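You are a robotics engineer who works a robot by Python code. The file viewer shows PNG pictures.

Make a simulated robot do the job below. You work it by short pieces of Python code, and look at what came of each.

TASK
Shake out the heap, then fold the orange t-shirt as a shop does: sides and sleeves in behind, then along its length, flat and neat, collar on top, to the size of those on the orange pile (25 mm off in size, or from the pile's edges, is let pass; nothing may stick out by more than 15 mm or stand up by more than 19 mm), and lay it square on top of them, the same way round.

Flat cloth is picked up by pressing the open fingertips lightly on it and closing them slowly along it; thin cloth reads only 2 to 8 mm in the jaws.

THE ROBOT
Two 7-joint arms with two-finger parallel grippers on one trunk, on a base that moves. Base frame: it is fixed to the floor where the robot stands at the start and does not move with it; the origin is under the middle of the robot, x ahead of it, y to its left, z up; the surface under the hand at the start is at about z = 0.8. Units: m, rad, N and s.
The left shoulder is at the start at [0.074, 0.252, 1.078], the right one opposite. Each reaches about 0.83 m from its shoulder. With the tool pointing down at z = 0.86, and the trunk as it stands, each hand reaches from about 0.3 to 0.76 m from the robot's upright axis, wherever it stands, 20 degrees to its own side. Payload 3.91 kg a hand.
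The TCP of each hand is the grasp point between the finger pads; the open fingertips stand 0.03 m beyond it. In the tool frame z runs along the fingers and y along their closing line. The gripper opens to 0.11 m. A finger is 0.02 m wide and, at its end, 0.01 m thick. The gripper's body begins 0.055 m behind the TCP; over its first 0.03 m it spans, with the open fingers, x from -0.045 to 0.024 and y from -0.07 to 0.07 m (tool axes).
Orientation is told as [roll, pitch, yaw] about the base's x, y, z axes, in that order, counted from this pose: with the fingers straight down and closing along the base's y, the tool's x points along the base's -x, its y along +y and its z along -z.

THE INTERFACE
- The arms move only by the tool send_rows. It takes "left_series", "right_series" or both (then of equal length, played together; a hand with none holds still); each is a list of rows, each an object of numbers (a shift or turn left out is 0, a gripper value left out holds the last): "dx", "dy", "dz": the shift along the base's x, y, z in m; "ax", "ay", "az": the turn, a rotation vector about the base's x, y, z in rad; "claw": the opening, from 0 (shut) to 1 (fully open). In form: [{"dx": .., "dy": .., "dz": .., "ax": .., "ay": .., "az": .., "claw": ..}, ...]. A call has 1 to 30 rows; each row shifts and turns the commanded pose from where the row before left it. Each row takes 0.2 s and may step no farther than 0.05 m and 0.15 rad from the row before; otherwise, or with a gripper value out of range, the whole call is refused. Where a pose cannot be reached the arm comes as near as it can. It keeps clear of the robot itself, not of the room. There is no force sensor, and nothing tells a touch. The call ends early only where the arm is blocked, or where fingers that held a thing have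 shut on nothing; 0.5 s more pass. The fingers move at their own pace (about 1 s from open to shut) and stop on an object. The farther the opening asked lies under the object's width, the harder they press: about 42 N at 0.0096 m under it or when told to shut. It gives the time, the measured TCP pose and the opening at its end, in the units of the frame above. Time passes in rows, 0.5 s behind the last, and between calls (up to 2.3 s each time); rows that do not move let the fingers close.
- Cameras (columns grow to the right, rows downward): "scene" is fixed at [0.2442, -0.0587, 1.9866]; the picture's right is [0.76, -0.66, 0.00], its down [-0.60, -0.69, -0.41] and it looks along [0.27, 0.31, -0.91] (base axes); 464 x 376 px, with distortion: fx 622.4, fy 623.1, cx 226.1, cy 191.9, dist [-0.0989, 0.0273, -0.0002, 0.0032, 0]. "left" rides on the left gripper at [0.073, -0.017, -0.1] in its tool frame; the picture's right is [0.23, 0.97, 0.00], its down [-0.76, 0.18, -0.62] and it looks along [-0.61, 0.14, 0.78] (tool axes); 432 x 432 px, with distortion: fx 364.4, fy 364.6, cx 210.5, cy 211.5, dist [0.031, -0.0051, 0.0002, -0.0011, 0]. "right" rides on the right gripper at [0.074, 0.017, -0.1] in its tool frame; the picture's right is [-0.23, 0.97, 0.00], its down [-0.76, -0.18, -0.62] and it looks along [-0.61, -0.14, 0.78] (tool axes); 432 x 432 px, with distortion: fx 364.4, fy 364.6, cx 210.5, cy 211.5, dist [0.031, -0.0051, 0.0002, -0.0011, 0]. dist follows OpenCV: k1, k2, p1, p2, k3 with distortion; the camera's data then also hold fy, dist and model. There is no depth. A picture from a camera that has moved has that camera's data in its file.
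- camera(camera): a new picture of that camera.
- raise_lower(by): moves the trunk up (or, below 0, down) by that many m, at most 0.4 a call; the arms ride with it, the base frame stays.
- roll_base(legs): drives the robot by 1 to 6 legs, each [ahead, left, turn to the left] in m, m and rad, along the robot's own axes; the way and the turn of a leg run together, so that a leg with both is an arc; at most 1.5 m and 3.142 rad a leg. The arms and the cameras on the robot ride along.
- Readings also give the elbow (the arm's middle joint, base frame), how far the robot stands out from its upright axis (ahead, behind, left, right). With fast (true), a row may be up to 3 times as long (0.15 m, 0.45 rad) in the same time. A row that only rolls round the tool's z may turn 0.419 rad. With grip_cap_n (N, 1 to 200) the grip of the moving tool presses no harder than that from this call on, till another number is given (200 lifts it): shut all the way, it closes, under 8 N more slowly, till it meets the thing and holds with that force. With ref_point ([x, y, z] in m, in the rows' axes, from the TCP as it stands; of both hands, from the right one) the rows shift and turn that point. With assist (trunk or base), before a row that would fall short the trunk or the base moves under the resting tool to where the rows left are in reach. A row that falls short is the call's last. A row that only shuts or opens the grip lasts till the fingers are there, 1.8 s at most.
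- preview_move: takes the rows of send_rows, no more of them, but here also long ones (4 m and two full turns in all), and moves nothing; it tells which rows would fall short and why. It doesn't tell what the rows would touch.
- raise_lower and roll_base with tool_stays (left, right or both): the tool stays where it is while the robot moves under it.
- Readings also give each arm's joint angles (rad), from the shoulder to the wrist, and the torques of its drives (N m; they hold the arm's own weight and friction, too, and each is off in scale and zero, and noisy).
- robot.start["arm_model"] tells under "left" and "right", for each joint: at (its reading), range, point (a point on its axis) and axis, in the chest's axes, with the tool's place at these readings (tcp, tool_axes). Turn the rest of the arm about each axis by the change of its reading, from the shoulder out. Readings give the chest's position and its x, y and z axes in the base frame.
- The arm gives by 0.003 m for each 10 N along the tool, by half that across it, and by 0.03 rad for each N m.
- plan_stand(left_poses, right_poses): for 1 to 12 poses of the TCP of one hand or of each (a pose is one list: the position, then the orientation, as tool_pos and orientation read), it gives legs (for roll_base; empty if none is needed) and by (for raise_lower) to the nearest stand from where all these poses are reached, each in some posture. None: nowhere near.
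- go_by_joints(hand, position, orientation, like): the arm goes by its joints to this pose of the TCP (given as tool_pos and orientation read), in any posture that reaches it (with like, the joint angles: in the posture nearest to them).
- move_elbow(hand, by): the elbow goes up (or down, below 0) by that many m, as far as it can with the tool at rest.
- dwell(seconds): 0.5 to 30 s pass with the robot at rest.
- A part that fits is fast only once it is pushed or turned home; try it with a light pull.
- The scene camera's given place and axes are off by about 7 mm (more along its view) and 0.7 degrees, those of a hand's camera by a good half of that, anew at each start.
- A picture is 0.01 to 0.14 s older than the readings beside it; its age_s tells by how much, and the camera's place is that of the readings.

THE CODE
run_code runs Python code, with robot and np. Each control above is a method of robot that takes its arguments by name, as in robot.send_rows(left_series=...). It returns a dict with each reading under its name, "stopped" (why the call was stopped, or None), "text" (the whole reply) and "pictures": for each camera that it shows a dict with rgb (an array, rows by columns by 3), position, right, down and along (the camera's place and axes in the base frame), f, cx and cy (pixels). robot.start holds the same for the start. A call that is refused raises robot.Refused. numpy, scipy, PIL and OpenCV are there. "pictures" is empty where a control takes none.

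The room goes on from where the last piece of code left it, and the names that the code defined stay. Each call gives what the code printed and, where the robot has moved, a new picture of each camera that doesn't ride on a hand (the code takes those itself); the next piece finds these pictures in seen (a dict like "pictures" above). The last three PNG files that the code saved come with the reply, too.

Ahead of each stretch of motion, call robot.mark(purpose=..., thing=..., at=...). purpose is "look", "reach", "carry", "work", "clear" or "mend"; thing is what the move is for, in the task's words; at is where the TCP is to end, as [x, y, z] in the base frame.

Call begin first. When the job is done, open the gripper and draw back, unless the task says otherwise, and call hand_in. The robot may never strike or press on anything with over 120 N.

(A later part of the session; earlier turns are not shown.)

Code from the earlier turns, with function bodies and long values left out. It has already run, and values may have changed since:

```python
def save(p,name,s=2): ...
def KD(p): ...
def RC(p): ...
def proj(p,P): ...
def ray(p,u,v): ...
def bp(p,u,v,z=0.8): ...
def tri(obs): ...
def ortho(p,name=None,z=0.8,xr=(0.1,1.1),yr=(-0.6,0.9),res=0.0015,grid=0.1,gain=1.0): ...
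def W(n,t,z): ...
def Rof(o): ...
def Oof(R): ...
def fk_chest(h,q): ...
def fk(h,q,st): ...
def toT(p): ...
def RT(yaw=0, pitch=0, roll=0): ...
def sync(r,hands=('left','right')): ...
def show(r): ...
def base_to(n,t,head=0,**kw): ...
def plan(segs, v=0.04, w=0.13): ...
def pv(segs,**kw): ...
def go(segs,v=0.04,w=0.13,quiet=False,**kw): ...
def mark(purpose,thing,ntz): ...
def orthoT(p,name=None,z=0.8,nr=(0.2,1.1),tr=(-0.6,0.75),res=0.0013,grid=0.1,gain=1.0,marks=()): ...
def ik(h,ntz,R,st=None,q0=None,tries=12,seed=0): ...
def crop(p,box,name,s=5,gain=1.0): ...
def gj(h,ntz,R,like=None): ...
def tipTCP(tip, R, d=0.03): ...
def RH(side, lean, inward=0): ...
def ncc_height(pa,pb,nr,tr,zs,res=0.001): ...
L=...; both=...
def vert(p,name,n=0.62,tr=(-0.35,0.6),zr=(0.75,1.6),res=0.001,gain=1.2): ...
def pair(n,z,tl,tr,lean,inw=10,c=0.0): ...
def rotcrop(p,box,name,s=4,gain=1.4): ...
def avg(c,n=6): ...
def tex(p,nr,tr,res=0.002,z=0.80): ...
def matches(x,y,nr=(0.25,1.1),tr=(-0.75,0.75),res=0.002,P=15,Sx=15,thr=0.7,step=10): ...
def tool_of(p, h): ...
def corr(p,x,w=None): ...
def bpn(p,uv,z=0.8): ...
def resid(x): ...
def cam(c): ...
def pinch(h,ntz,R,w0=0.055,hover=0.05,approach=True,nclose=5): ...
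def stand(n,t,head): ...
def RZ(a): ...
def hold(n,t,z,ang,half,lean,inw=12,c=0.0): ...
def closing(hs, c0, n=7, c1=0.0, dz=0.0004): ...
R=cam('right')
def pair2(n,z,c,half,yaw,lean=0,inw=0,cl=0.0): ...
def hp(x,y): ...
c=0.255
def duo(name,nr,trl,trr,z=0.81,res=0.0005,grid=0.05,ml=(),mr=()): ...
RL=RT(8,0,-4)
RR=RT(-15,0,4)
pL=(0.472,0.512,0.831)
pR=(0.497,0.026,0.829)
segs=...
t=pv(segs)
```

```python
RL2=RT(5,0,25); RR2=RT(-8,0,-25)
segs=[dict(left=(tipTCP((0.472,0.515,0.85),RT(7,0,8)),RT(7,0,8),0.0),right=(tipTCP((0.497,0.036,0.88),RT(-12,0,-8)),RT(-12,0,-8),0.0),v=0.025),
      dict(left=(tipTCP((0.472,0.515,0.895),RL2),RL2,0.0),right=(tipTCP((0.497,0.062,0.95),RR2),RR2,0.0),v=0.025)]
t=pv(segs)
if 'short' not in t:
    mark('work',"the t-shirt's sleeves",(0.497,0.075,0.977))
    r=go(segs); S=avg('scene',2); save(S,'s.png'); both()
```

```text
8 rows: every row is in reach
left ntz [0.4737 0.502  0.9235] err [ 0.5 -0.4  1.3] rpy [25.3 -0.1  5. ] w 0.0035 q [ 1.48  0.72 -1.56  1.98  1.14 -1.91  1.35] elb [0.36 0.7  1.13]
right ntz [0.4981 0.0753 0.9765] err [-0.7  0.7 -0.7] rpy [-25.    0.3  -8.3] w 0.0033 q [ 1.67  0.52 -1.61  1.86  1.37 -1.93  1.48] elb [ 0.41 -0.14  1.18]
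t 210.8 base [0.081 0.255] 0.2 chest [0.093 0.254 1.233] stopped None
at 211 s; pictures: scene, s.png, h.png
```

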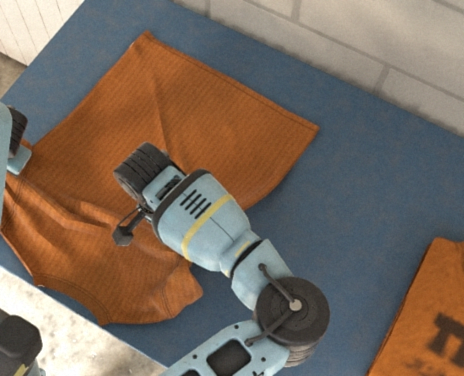

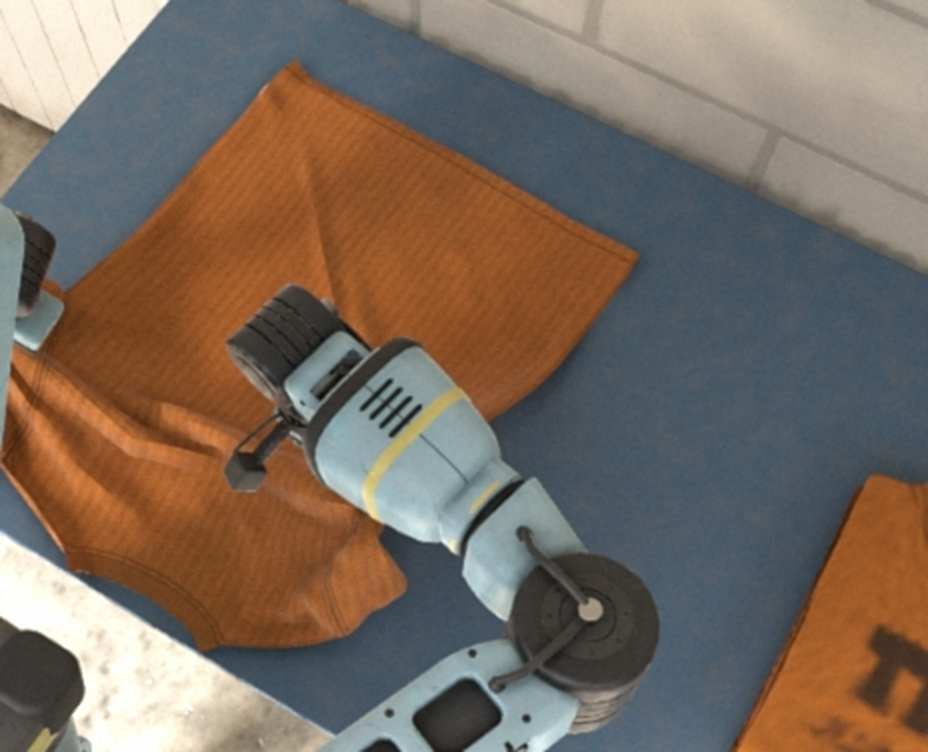

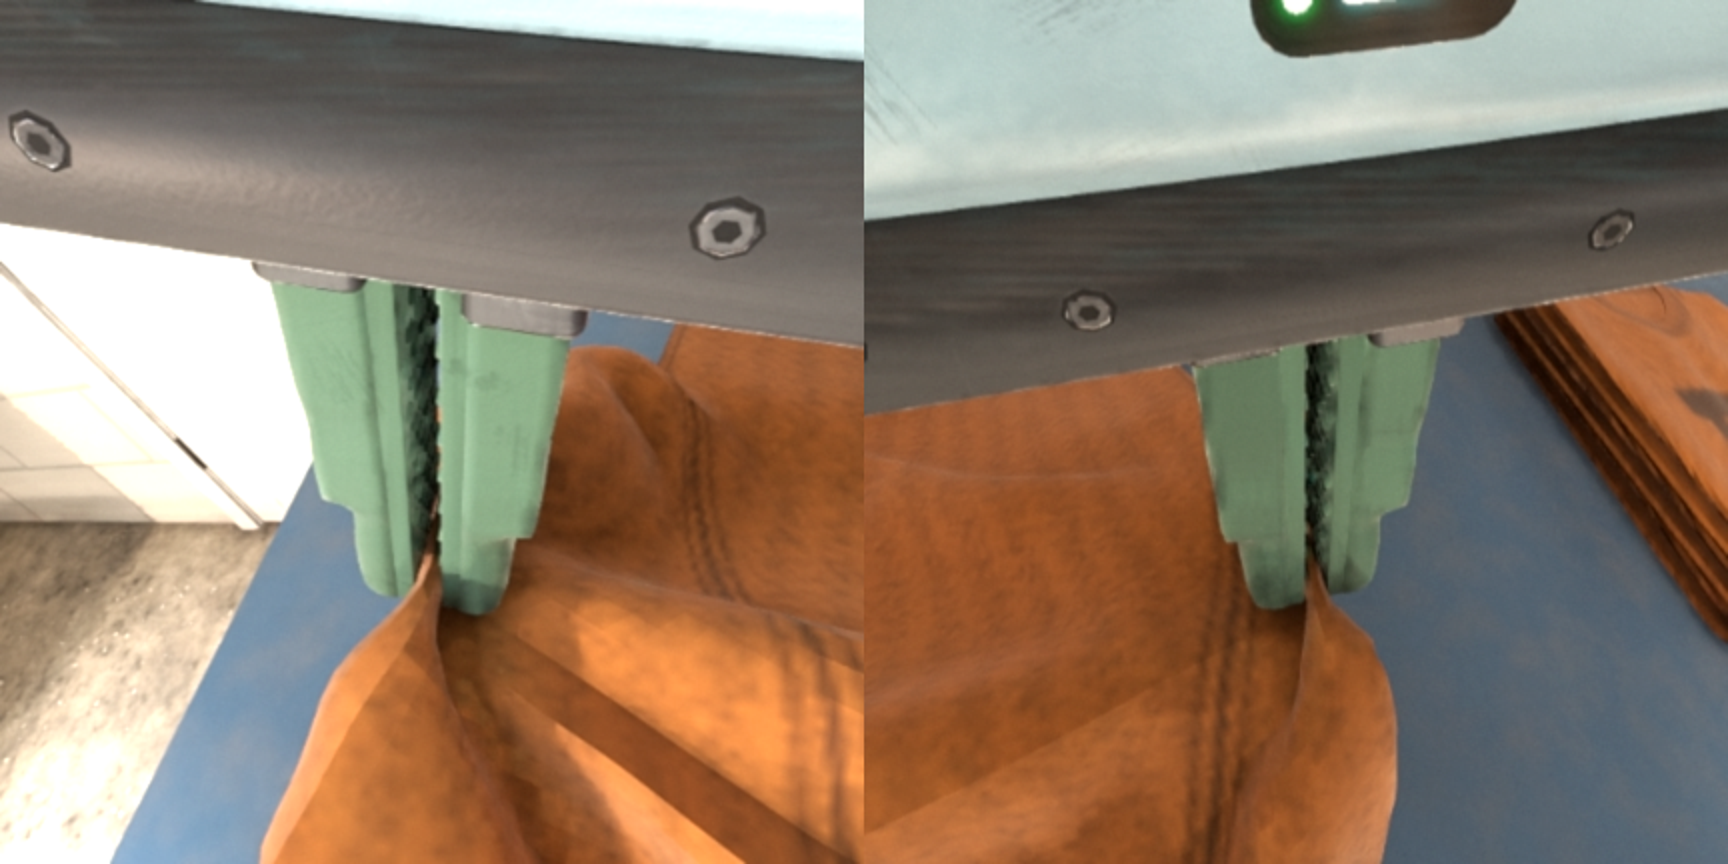

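```python
RL3=RT(5,0,15); RR3=RT(-8,0,-18)
segs=[dict(left=(tipTCP((0.475,0.497,0.89),RL2),RL2,0.0),right=(tipTCP((0.497,0.052,0.965),RR2),RR2,0.0),n=1),
      dict(left=(tipTCP((0.475,0.47,0.86),RL2),RL2,0.0),right=(tipTCP((0.497,0.095,0.915),RR2),RR2,0.0),v=0.035),
      dict(left=(tipTCP((0.475,0.435,0.835),RL3),RL3,0.0),right=(tipTCP((0.497,0.15,0.85),RR3),RR3,0.0),v=0.035)]
t=pv(segs)
if 'short' not in t:
    mark('work',"the t-shirt's sleeves",(0.497,0.16,0.88))
    r=go(segs); S=avg('scene',2); save(S,'s.png'); both()
```

```text
6 rows: every row is in reach
left ntz [0.4766 0.4275 0.865 ] err [1.  0.2 1. ] rpy [15.  -0.2  5. ] w 0.0035 q [ 1.46  0.58 -1.66  1.87  1.14 -1.64  1.43] elb [0.38 0.66 1.12]
right ntz [0.4979 0.1594 0.8785] err [-0.4  0.3 -0. ] rpy [-18.2   0.1  -8.1] w 0.0033 q [ 1.63  0.3  -1.82  1.65  1.34 -1.6   1.56] elb [ 0.43 -0.07  1.15]
t 214.7 base [0.081 0.255] 0.2 chest [0.093 0.253 1.233] stopped None
at 215 s; pictures: scene, s.png, h.png
```

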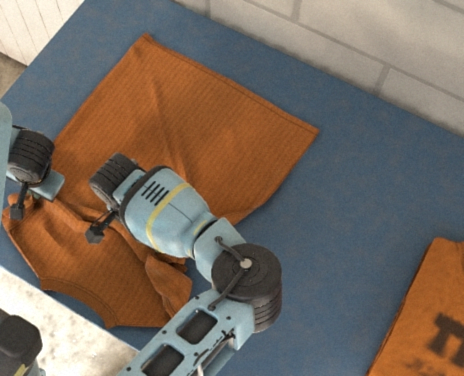

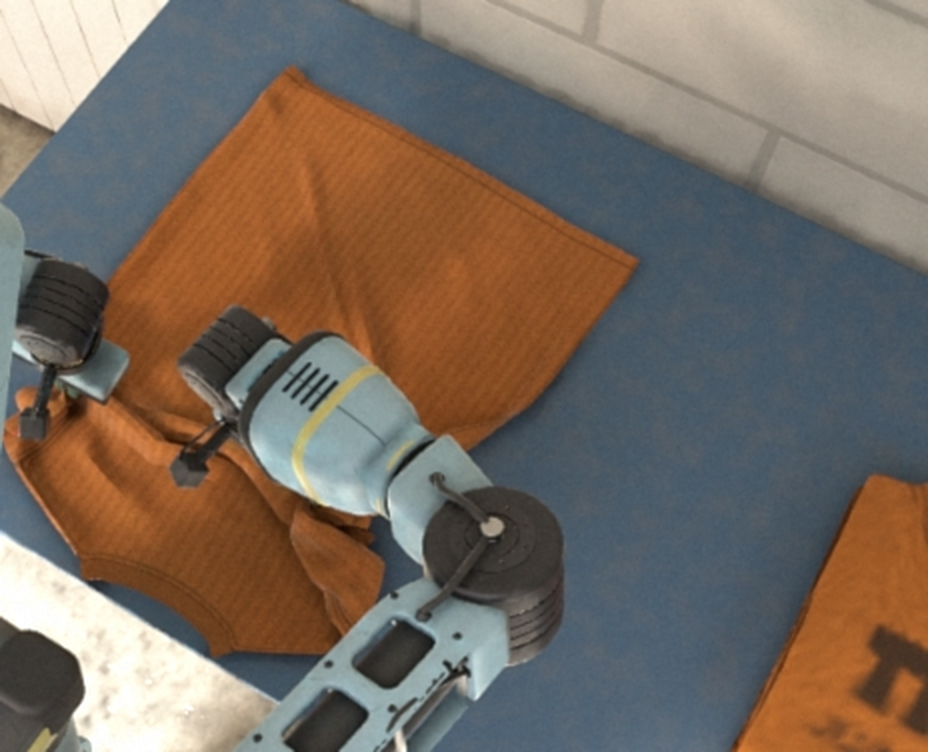

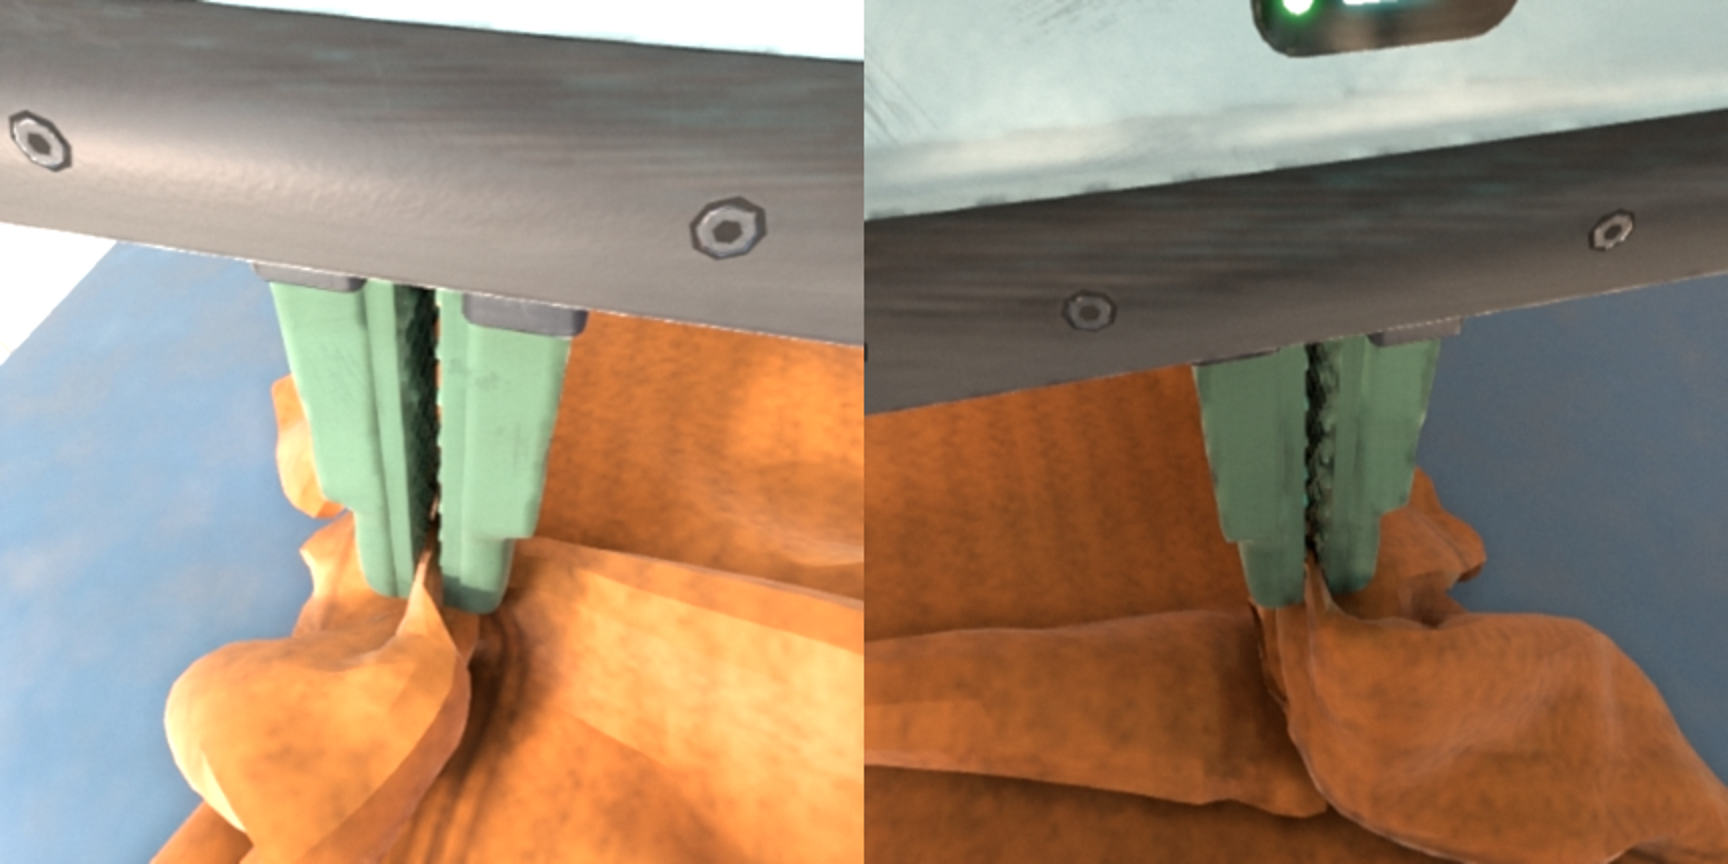

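```python
segs=[dict(left=(tipTCP((0.475,0.425,0.825),RT(5,0,5)),RT(5,0,5),0.0),right=(tipTCP((0.497,0.165,0.832),RT(-8,0,-8)),RT(-8,0,-8),0.0)),
      dict(left=(None,None,0.25),right=(None,None,0.25)),
      dict(left=((0.47,0.43,0.92),RT(-10,0),0.7),right=((0.49,0.15,0.93),RT(5,0),0.7)),
      dict(pair2(0.47,1.0,c,0.30,60,0,0,cl=1.0))]
t=pv(segs)
if 'short' not in t:
    mark('clear',"the t-shirt's sleeves",(0.47,c-0.30,1.0))
    r=go(segs)
    S=avg('scene',3); orthoT(S,'o.png',z=0.805,tr=(-0.2,0.7),res=0.001,gain=1.3); both(g=1.2)
    duo('d.png',(0.30,0.67),(0.3,0.65),(-0.14,0.21))
```

```text
14 rows: every row is in reach
left ntz [0.4709 0.5554 1.0007] err [0.9 0.4 0.7] rpy [ -0.   -0.3 -60.2] w 0.11 q [ 1.66  1.13 -1.49  2.12  1.47 -1.54 -0.07] elb [0.28 0.79 1.2 ]
right ntz [ 0.469  -0.045   0.9999] err [-1.  -0.  -0.1] rpy [-0.3 -0.1 60.1] w 0.11 q [ 1.83  1.14 -1.7   2.14  1.5  -1.46 -0.04] elb [ 0.28 -0.29  1.22]
t 218.3 base [0.081 0.255] 0.2 chest [0.093 0.253 1.233] stopped None
at 218 s; pictures: scene, o.png, h.png, d.png
```

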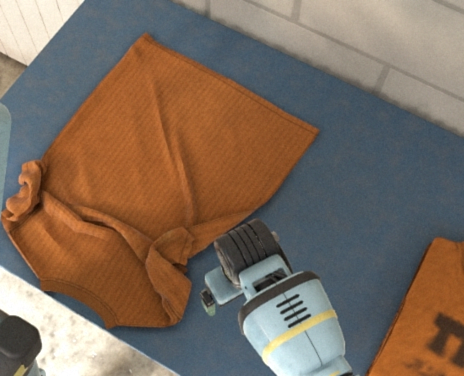

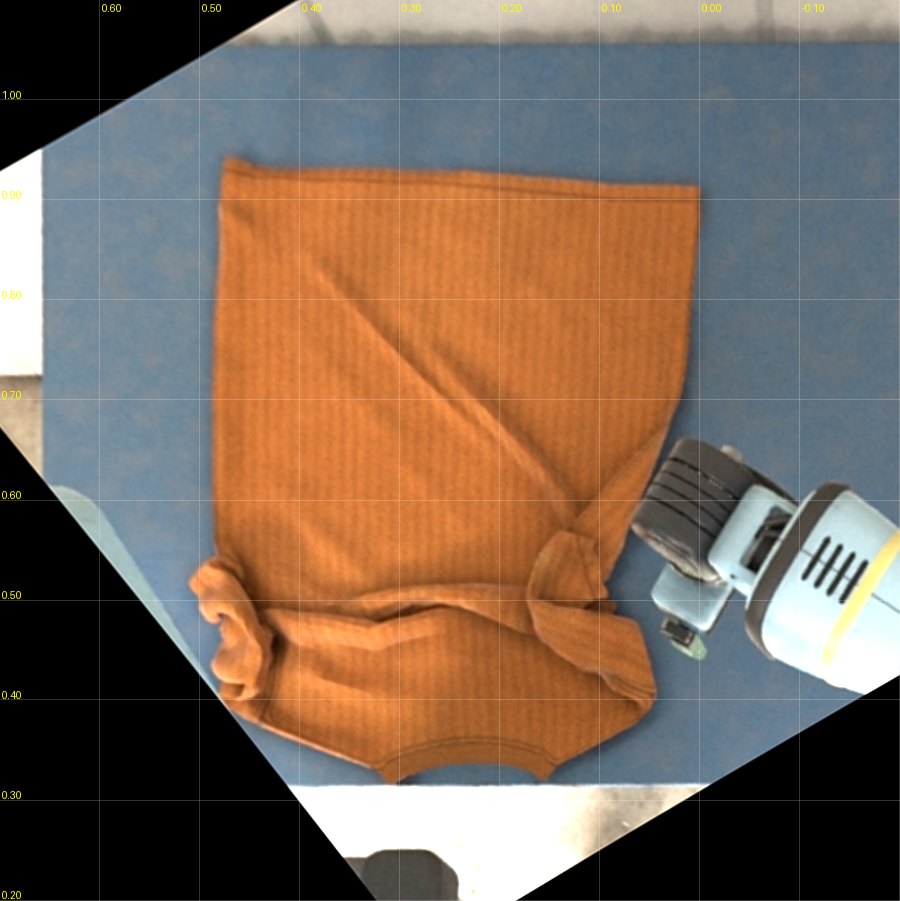

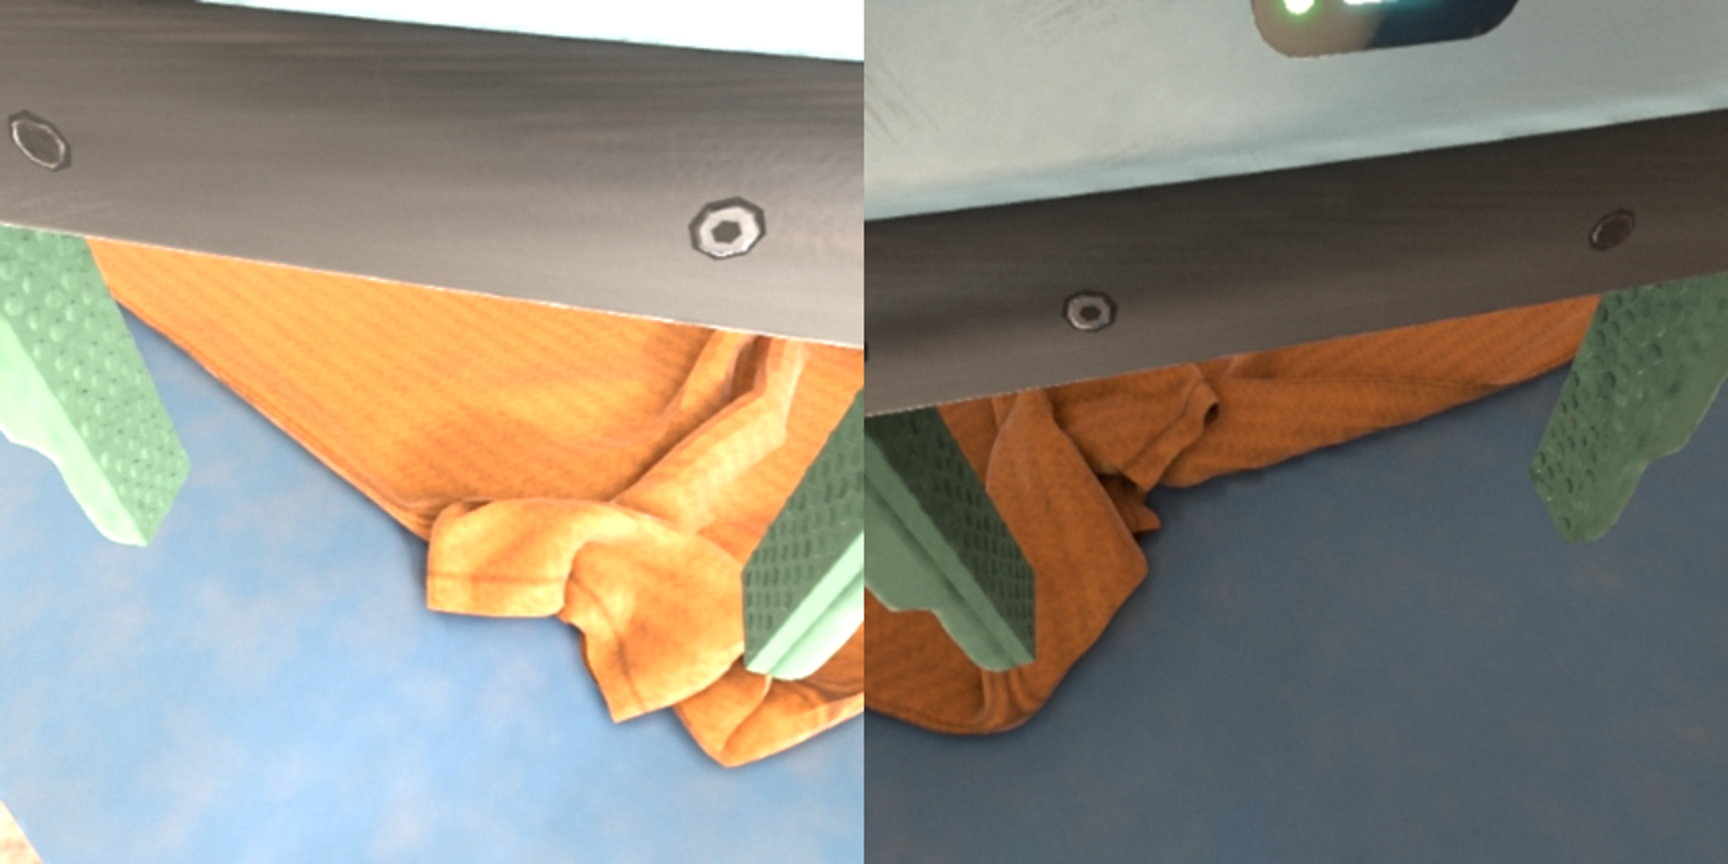

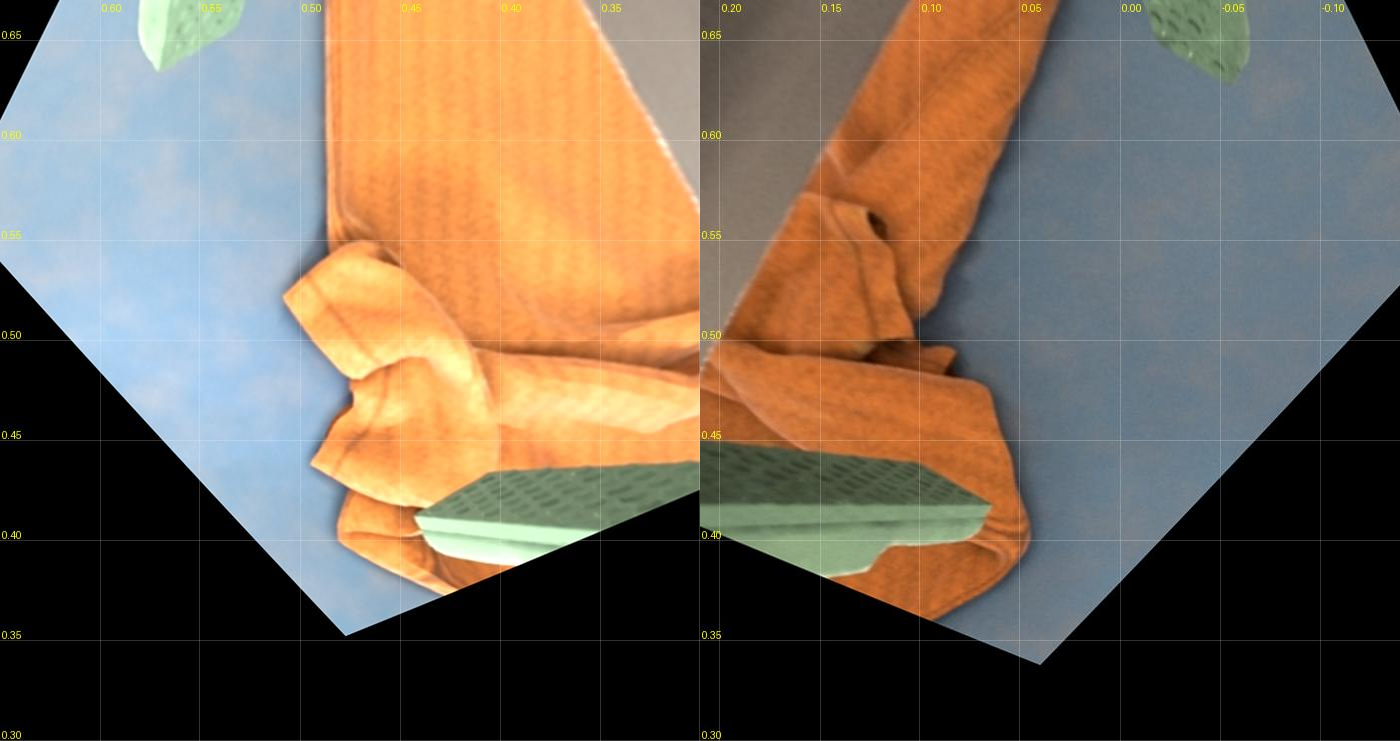

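```python
RL=RT(-30,0,-4); RR=RT(0,0,4)
segs=[dict(left=((0.452,0.482,0.90),RL,0.33),right=((0.494,0.088,0.90),RR,0.33))]
mark('reach',"the t-shirt's sleeves",(0.494,0.088,0.9))
La,Ra=L,R
r=go(segs); both(); duo('d.png',(0.40,0.60),(0.38,0.58),(0.0,0.2),z=0.81,res=0.0003,grid=0.02)
rotcrop(Ra,(40,170,220,330),'r.png',s=6,gain=2.0)
```

```text
left ntz [0.4534 0.4824 0.9002] err [1.4 0.4 0.2] rpy [ -4.   0. -30.] w 0.0361 q [ 1.46  0.95 -1.58  2.09  1.28 -1.37  0.63] elb [0.31 0.76 1.15]
right ntz [0.4937 0.0877 0.9002] err [-0.3 -0.3  0.2] rpy [ 3.8  0.1 -0.3] w 0.0367 q [ 1.62  0.74 -1.74  1.94  1.33 -1.28  1.25] elb [ 0.37 -0.2   1.17]
t 220.5 base [0.082 0.255] 0.2 chest [0.093 0.254 1.233] stopped None
at 220 s; pictures: scene, h.png, d.png, r.png
```

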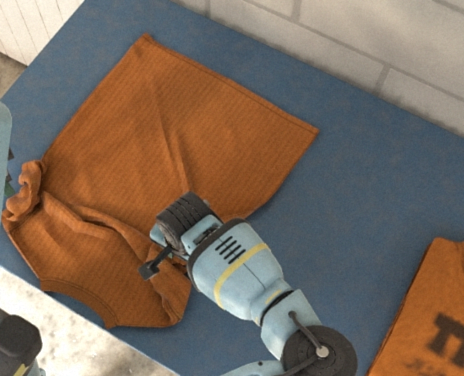

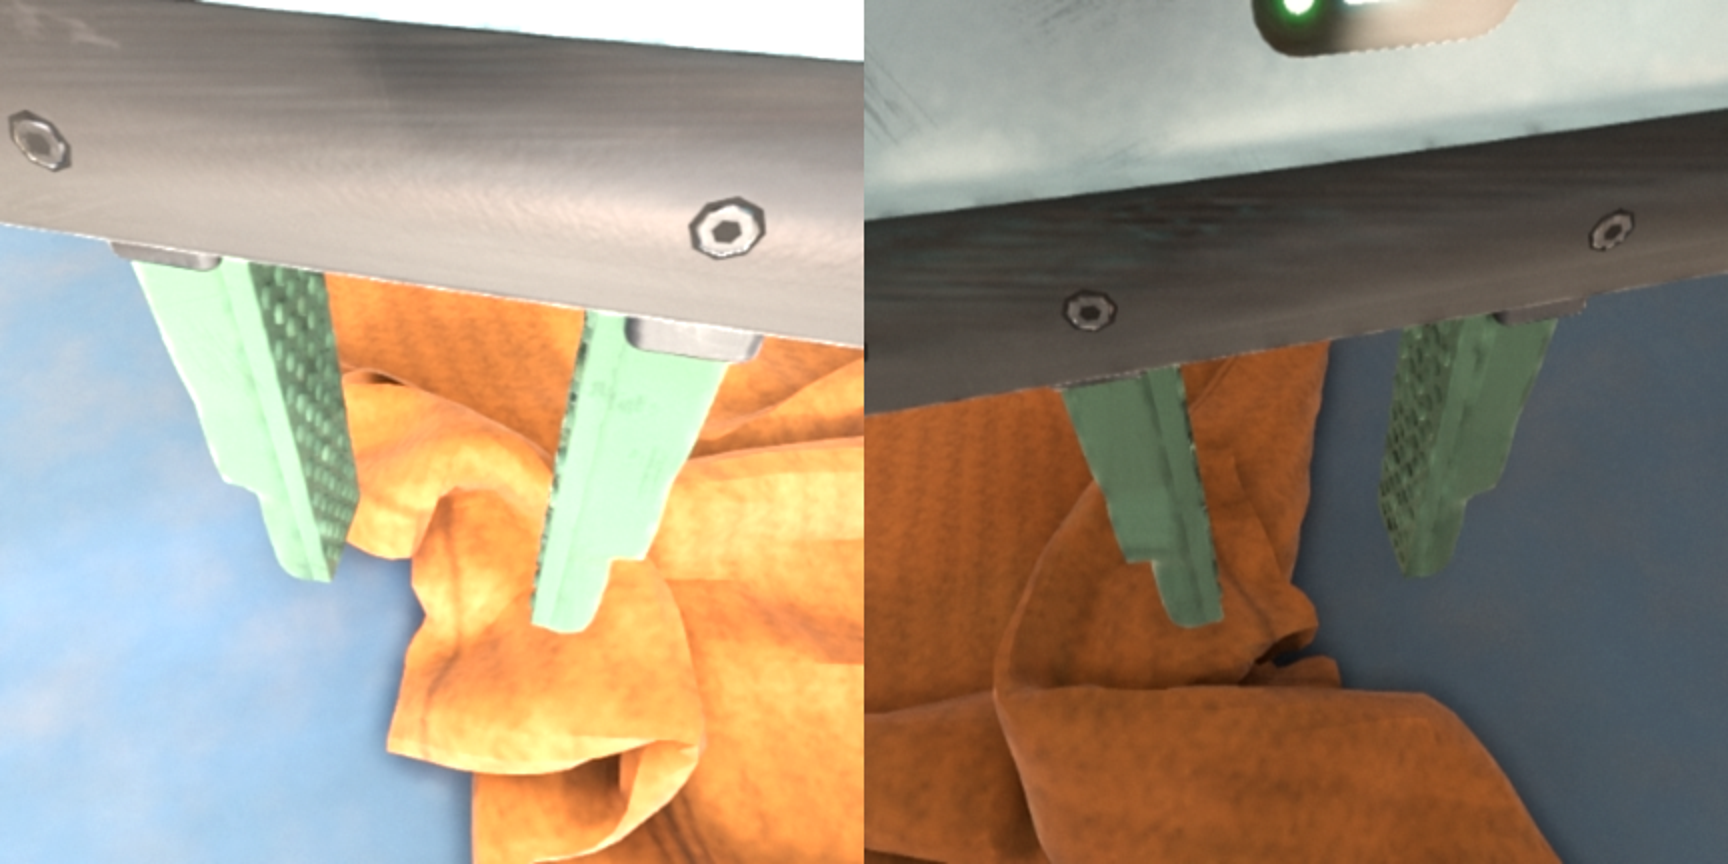

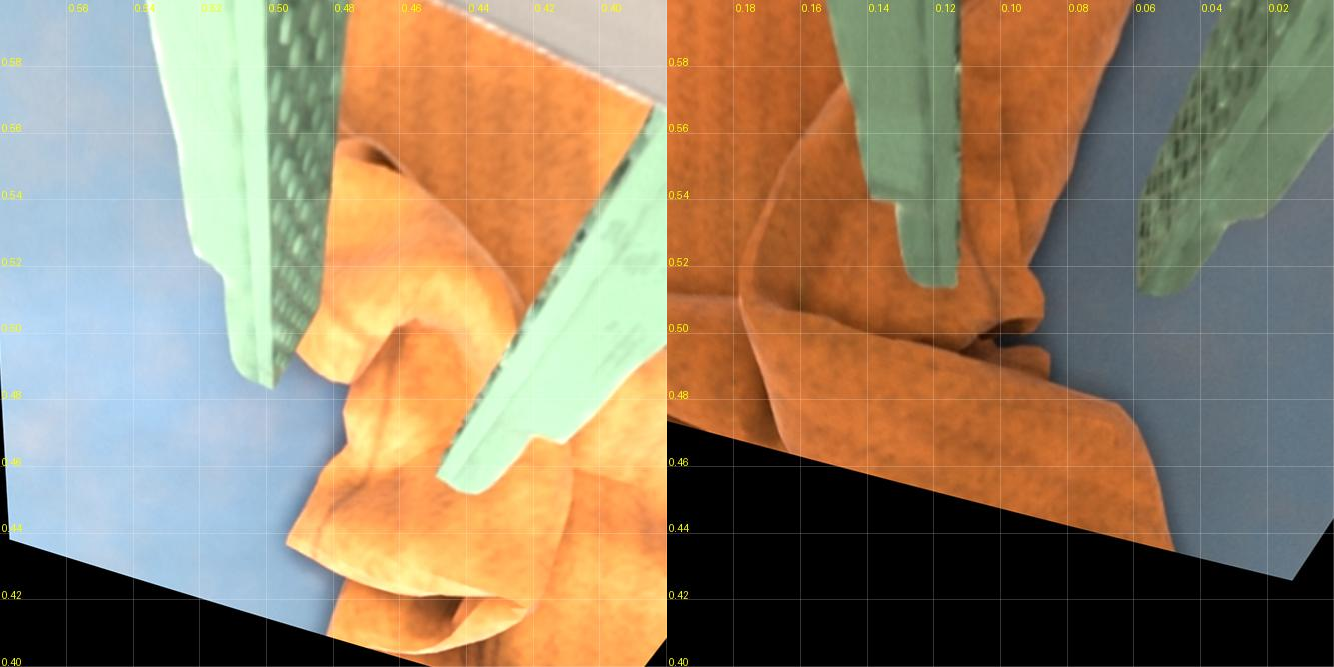

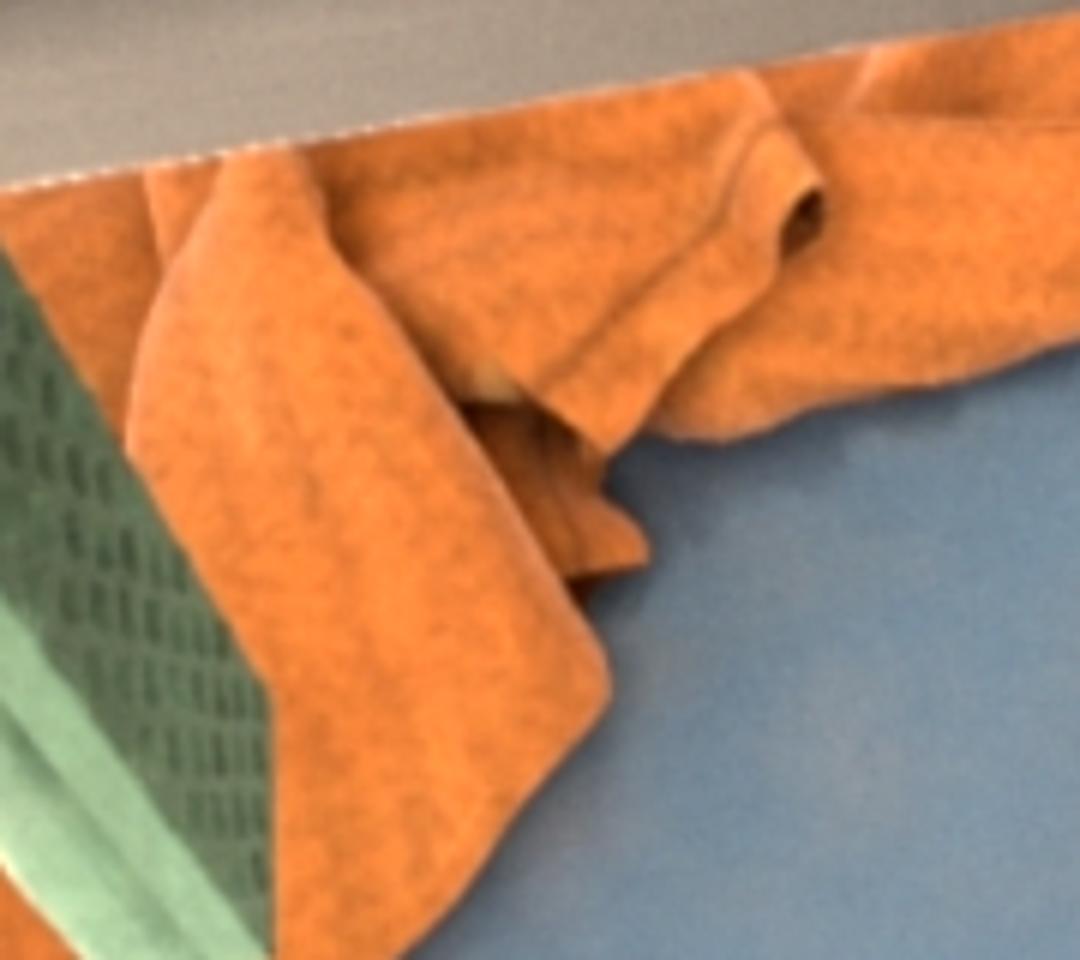

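```python
for nm,obs in [('L corner',[(La,*hp(615,722)),(L,*hp(388,752))]),('L notch',[(La,*hp(560,617)),(L,*hp(410,558))]),
   ('R corner',[(Ra,*hp(1160,527)),(R,*hp(1340,687))]),('R mid',[(Ra,*hp(1147,492)),(R,*hp(1312,643))]),('R over',[(Ra,*hp(1147,570)),(R,*hp(1440,700))])]:
    X,e=tri(obs); print(nm,toT(X).round(4),e)
```

```text
L corner [0.4379 0.4937 0.8061] [array([-0.2, -0.5]), array([-0.2,  0.8])]
L notch [0.4774 0.4786 0.8212] [array([0.1, 2.2]), array([ 1.6, -2.9])]
R corner [0.4929 0.0857 0.802 ] [array([ 2.5, -3. ]), array([2.4, 6.5])]
R mid [0.4955 0.0911 0.8257] [array([ 1.2, -1.6]), array([1.4, 3.3])]
R over [0.4745 0.0628 0.8173] [array([ 0.5, -0.5]), array([0.5, 1.1])]
at 220 s; pictures: none, as the robot has not moved
```

```python
pL=(0.4455,0.4854,0.8305); pR=(0.492,0.089,0.828)
r=go([dict(left=((pL[0],pL[1],0.85),RL,0.27),right=((pR[0],pR[1],0.85),RR,0.30)),dict(left=(pL,RL,0.27),right=(pR,RR,0.30),n=2)],quiet=True)
r=go([dict(left=(None,None,0.14),right=(None,None,0.15)),dict(left=(None,None,0.0),right=(None,None,0.0))]); both('h0.png')
if min(r['left_width'],r['right_width'])>0.001:
    mark('work',"the t-shirt's sleeves",(0.47,-0.10,0.85))
    segs=[dict(left=((0.447,0.51,0.865),RT(-20,0,0),0.0),right=((0.49,0.05,0.865),RT(0,0,0),0.0),v=0.025),
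          dict(left=((0.462,0.59,0.848),RT(-35,0,0),0.0),right=((0.475,-0.08,0.848),RT(25,0,0),0.0),v=0.025)]
    r=go(segs); both(); S=avg('scene',3); orthoT(S,'o.png',z=0.805,tr=(-0.2,0.7),res=0.001,gain=1.3)
```

```text
left ntz [0.4469 0.4841 0.8357] err [ 1.4 -1.3  5.2] rpy [ -4.6   0.  -30. ] w 0.0033 q [ 1.36  0.92 -1.65  1.99  1.18 -1.24  0.6 ] elb [0.31 0.75 1.12]
right ntz [0.4923 0.0898 0.8309] err [0.3 0.8 2.9] rpy [ 4.1 -0.3 -0. ] w 0.0059 q [ 1.51  0.69 -1.8   1.83  1.22 -1.16  1.23] elb [ 0.37 -0.19  1.13]
t 227.4 base [0.081 0.255] 0.2 chest [0.092 0.253 1.233] stopped None
left ntz [0.4635 0.5898 0.8492] err [ 1.5 -0.2  1.2] rpy [  0.3  -0.1 -34.9] w 0.0033 q [ 1.41  1.13 -1.66  1.96  1.2  -1.22  0.29] elb [0.26 0.79 1.16]
right ntz [ 0.4751 -0.0805  0.8484] err [ 0.1 -0.5  0.4] rpy [-0.3 -0.1 24.7] w 0.0033 q [ 1.59  1.1  -1.87  1.92  1.26 -1.14  0.49] elb [ 0.28 -0.28  1.18]
t 229.9 base [0.081 0.255] 0.2 chest [0.093 0.254 1.232] stopped None
at 230 s; pictures: scene, h0.png, h.png, o.png
```

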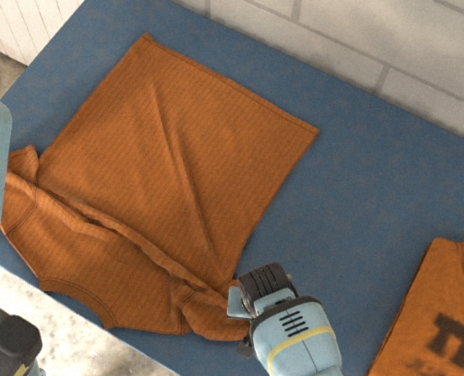

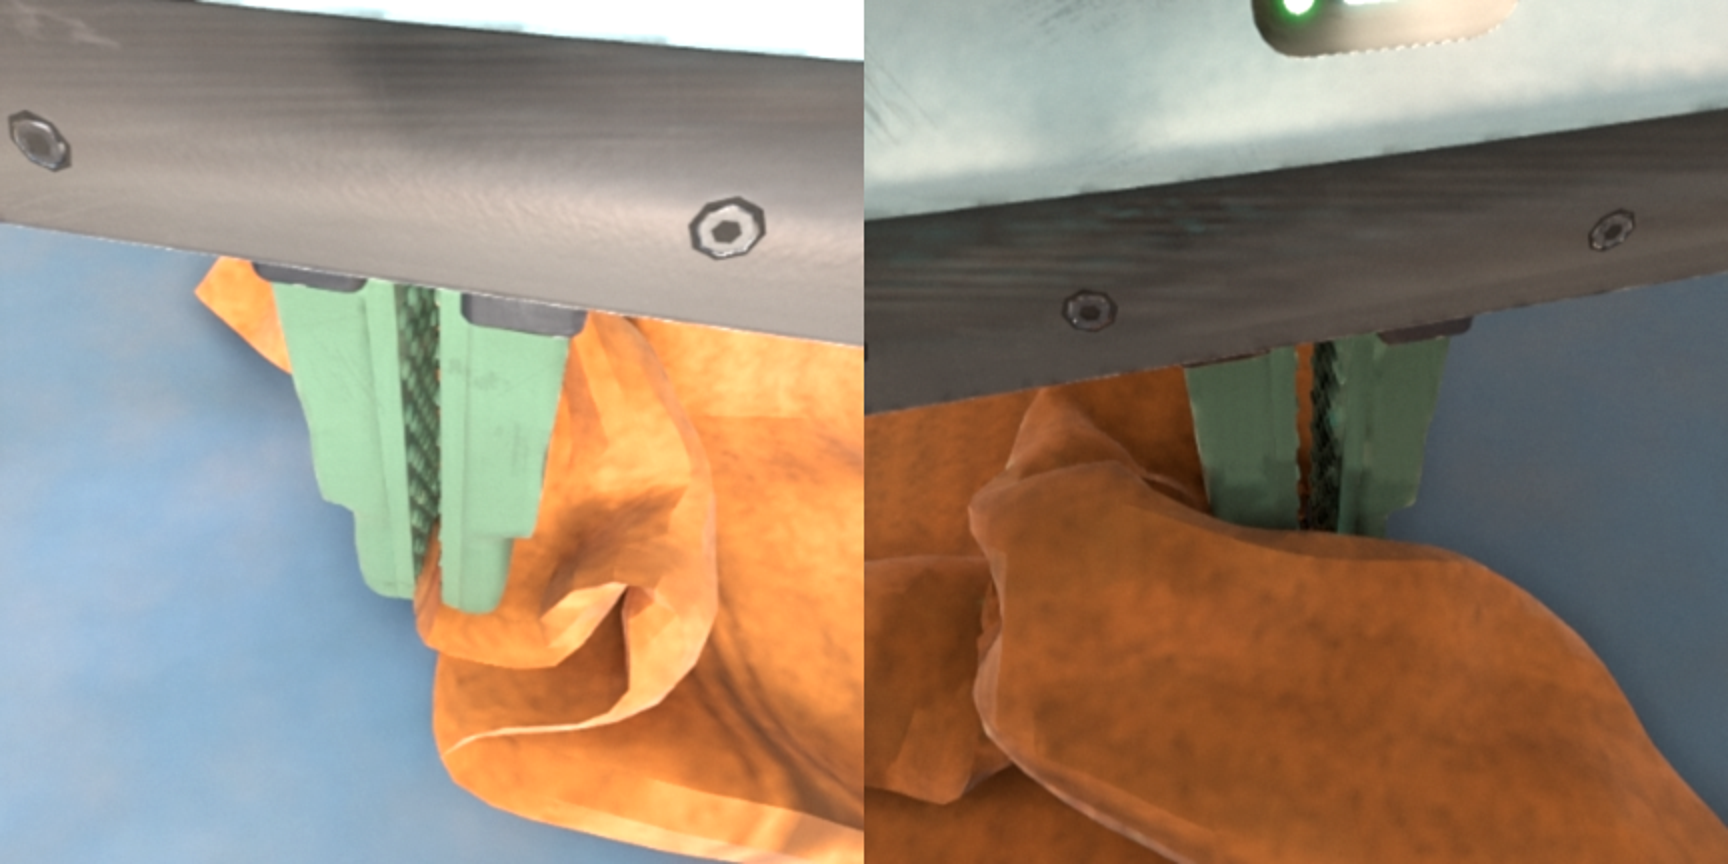

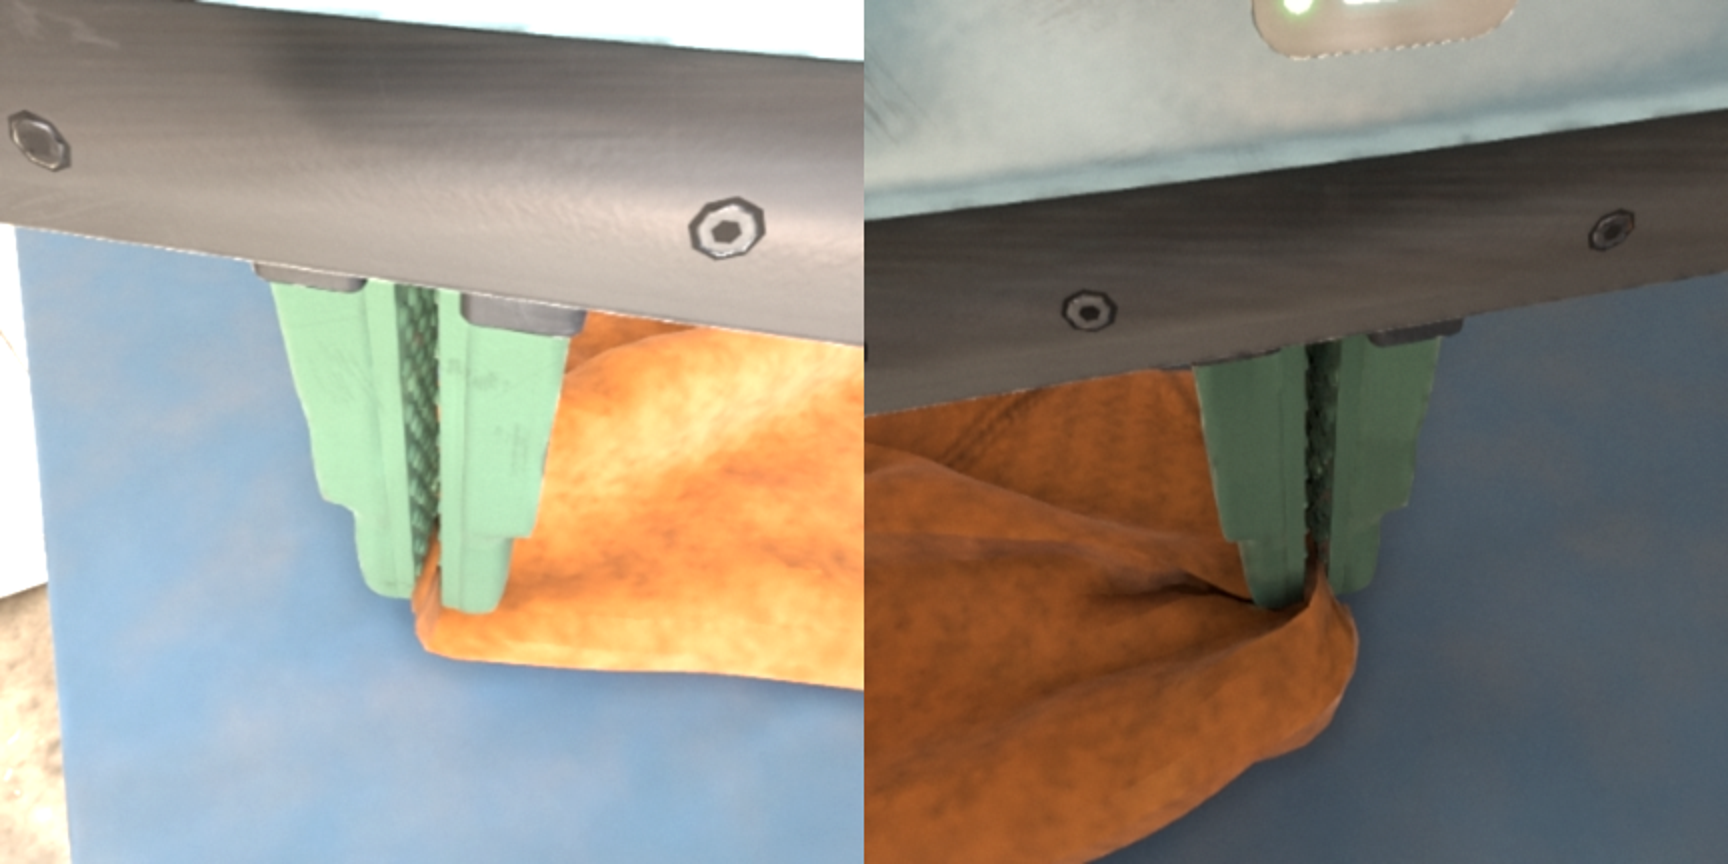

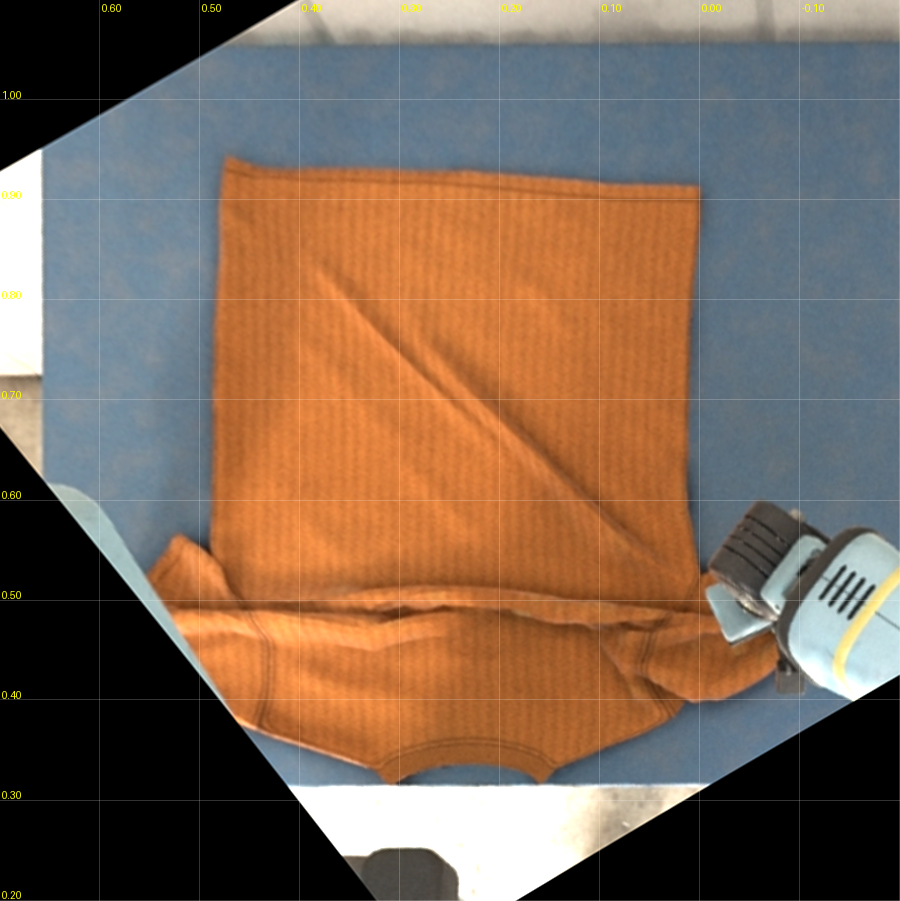

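```python
RL=RT(-110,0,4); RR=RT(116,0,-4)
pL=(0.373,0.413,0.8305); pR=(0.378,0.058,0.828)
segs=[dict(left=((0.462,0.595,0.842),None,0.0),right=((0.475,-0.088,0.841),None,0.0)),
      dict(left=((0.466,0.602,0.842),None,0.22),right=((0.478,-0.096,0.841),None,0.22),n=3),
      dict(left=((0.48,0.622,0.848),None,0.25),right=((0.487,-0.118,0.847),None,0.25),n=2),
      dict(left=((0.46,0.60,0.91),RT(-55,0),0.33),right=((0.47,-0.10,0.91),RT(50,0),0.33)),
      dict(left=((pL[0]+0.005,pL[1],0.885),RL,0.33),right=((pR[0]+0.005,pR[1],0.885),RR,0.33))]
t=pv(segs)
if 'short' not in t:
    mark('reach',"the t-shirt's shoulders",pR)
    r=go(segs); both(); duo('d.png',(0.29,0.47),(0.30,0.5),(-0.03,0.17),z=0.806,res=0.0003,grid=0.02,ml=[pL],mr=[pR])
```

```text
19 rows: every row is in reach
left ntz [0.3794 0.4133 0.886 ] err [1.4 0.3 1. ] rpy [ 3.900e+00 -1.000e-01 -1.101e+02] w 0.0363 q [ 1.48  0.78 -1.77  2.32  1.01 -1.4  -0.31] elb [0.35 0.72 1.13]
right ntz [0.3834 0.0579 0.8852] err [ 0.4 -0.1  0.2] rpy [-4.30e+00 -1.00e-01  1.16e+02] w 0.0363 q [ 1.67  0.89 -1.99  2.35  1.03 -1.24 -0.44] elb [ 0.34 -0.24  1.18]
t 234.3 base [0.081 0.255] 0.2 chest [0.092 0.254 1.234] stopped None
at 234 s; pictures: scene, h.png, d.png
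```

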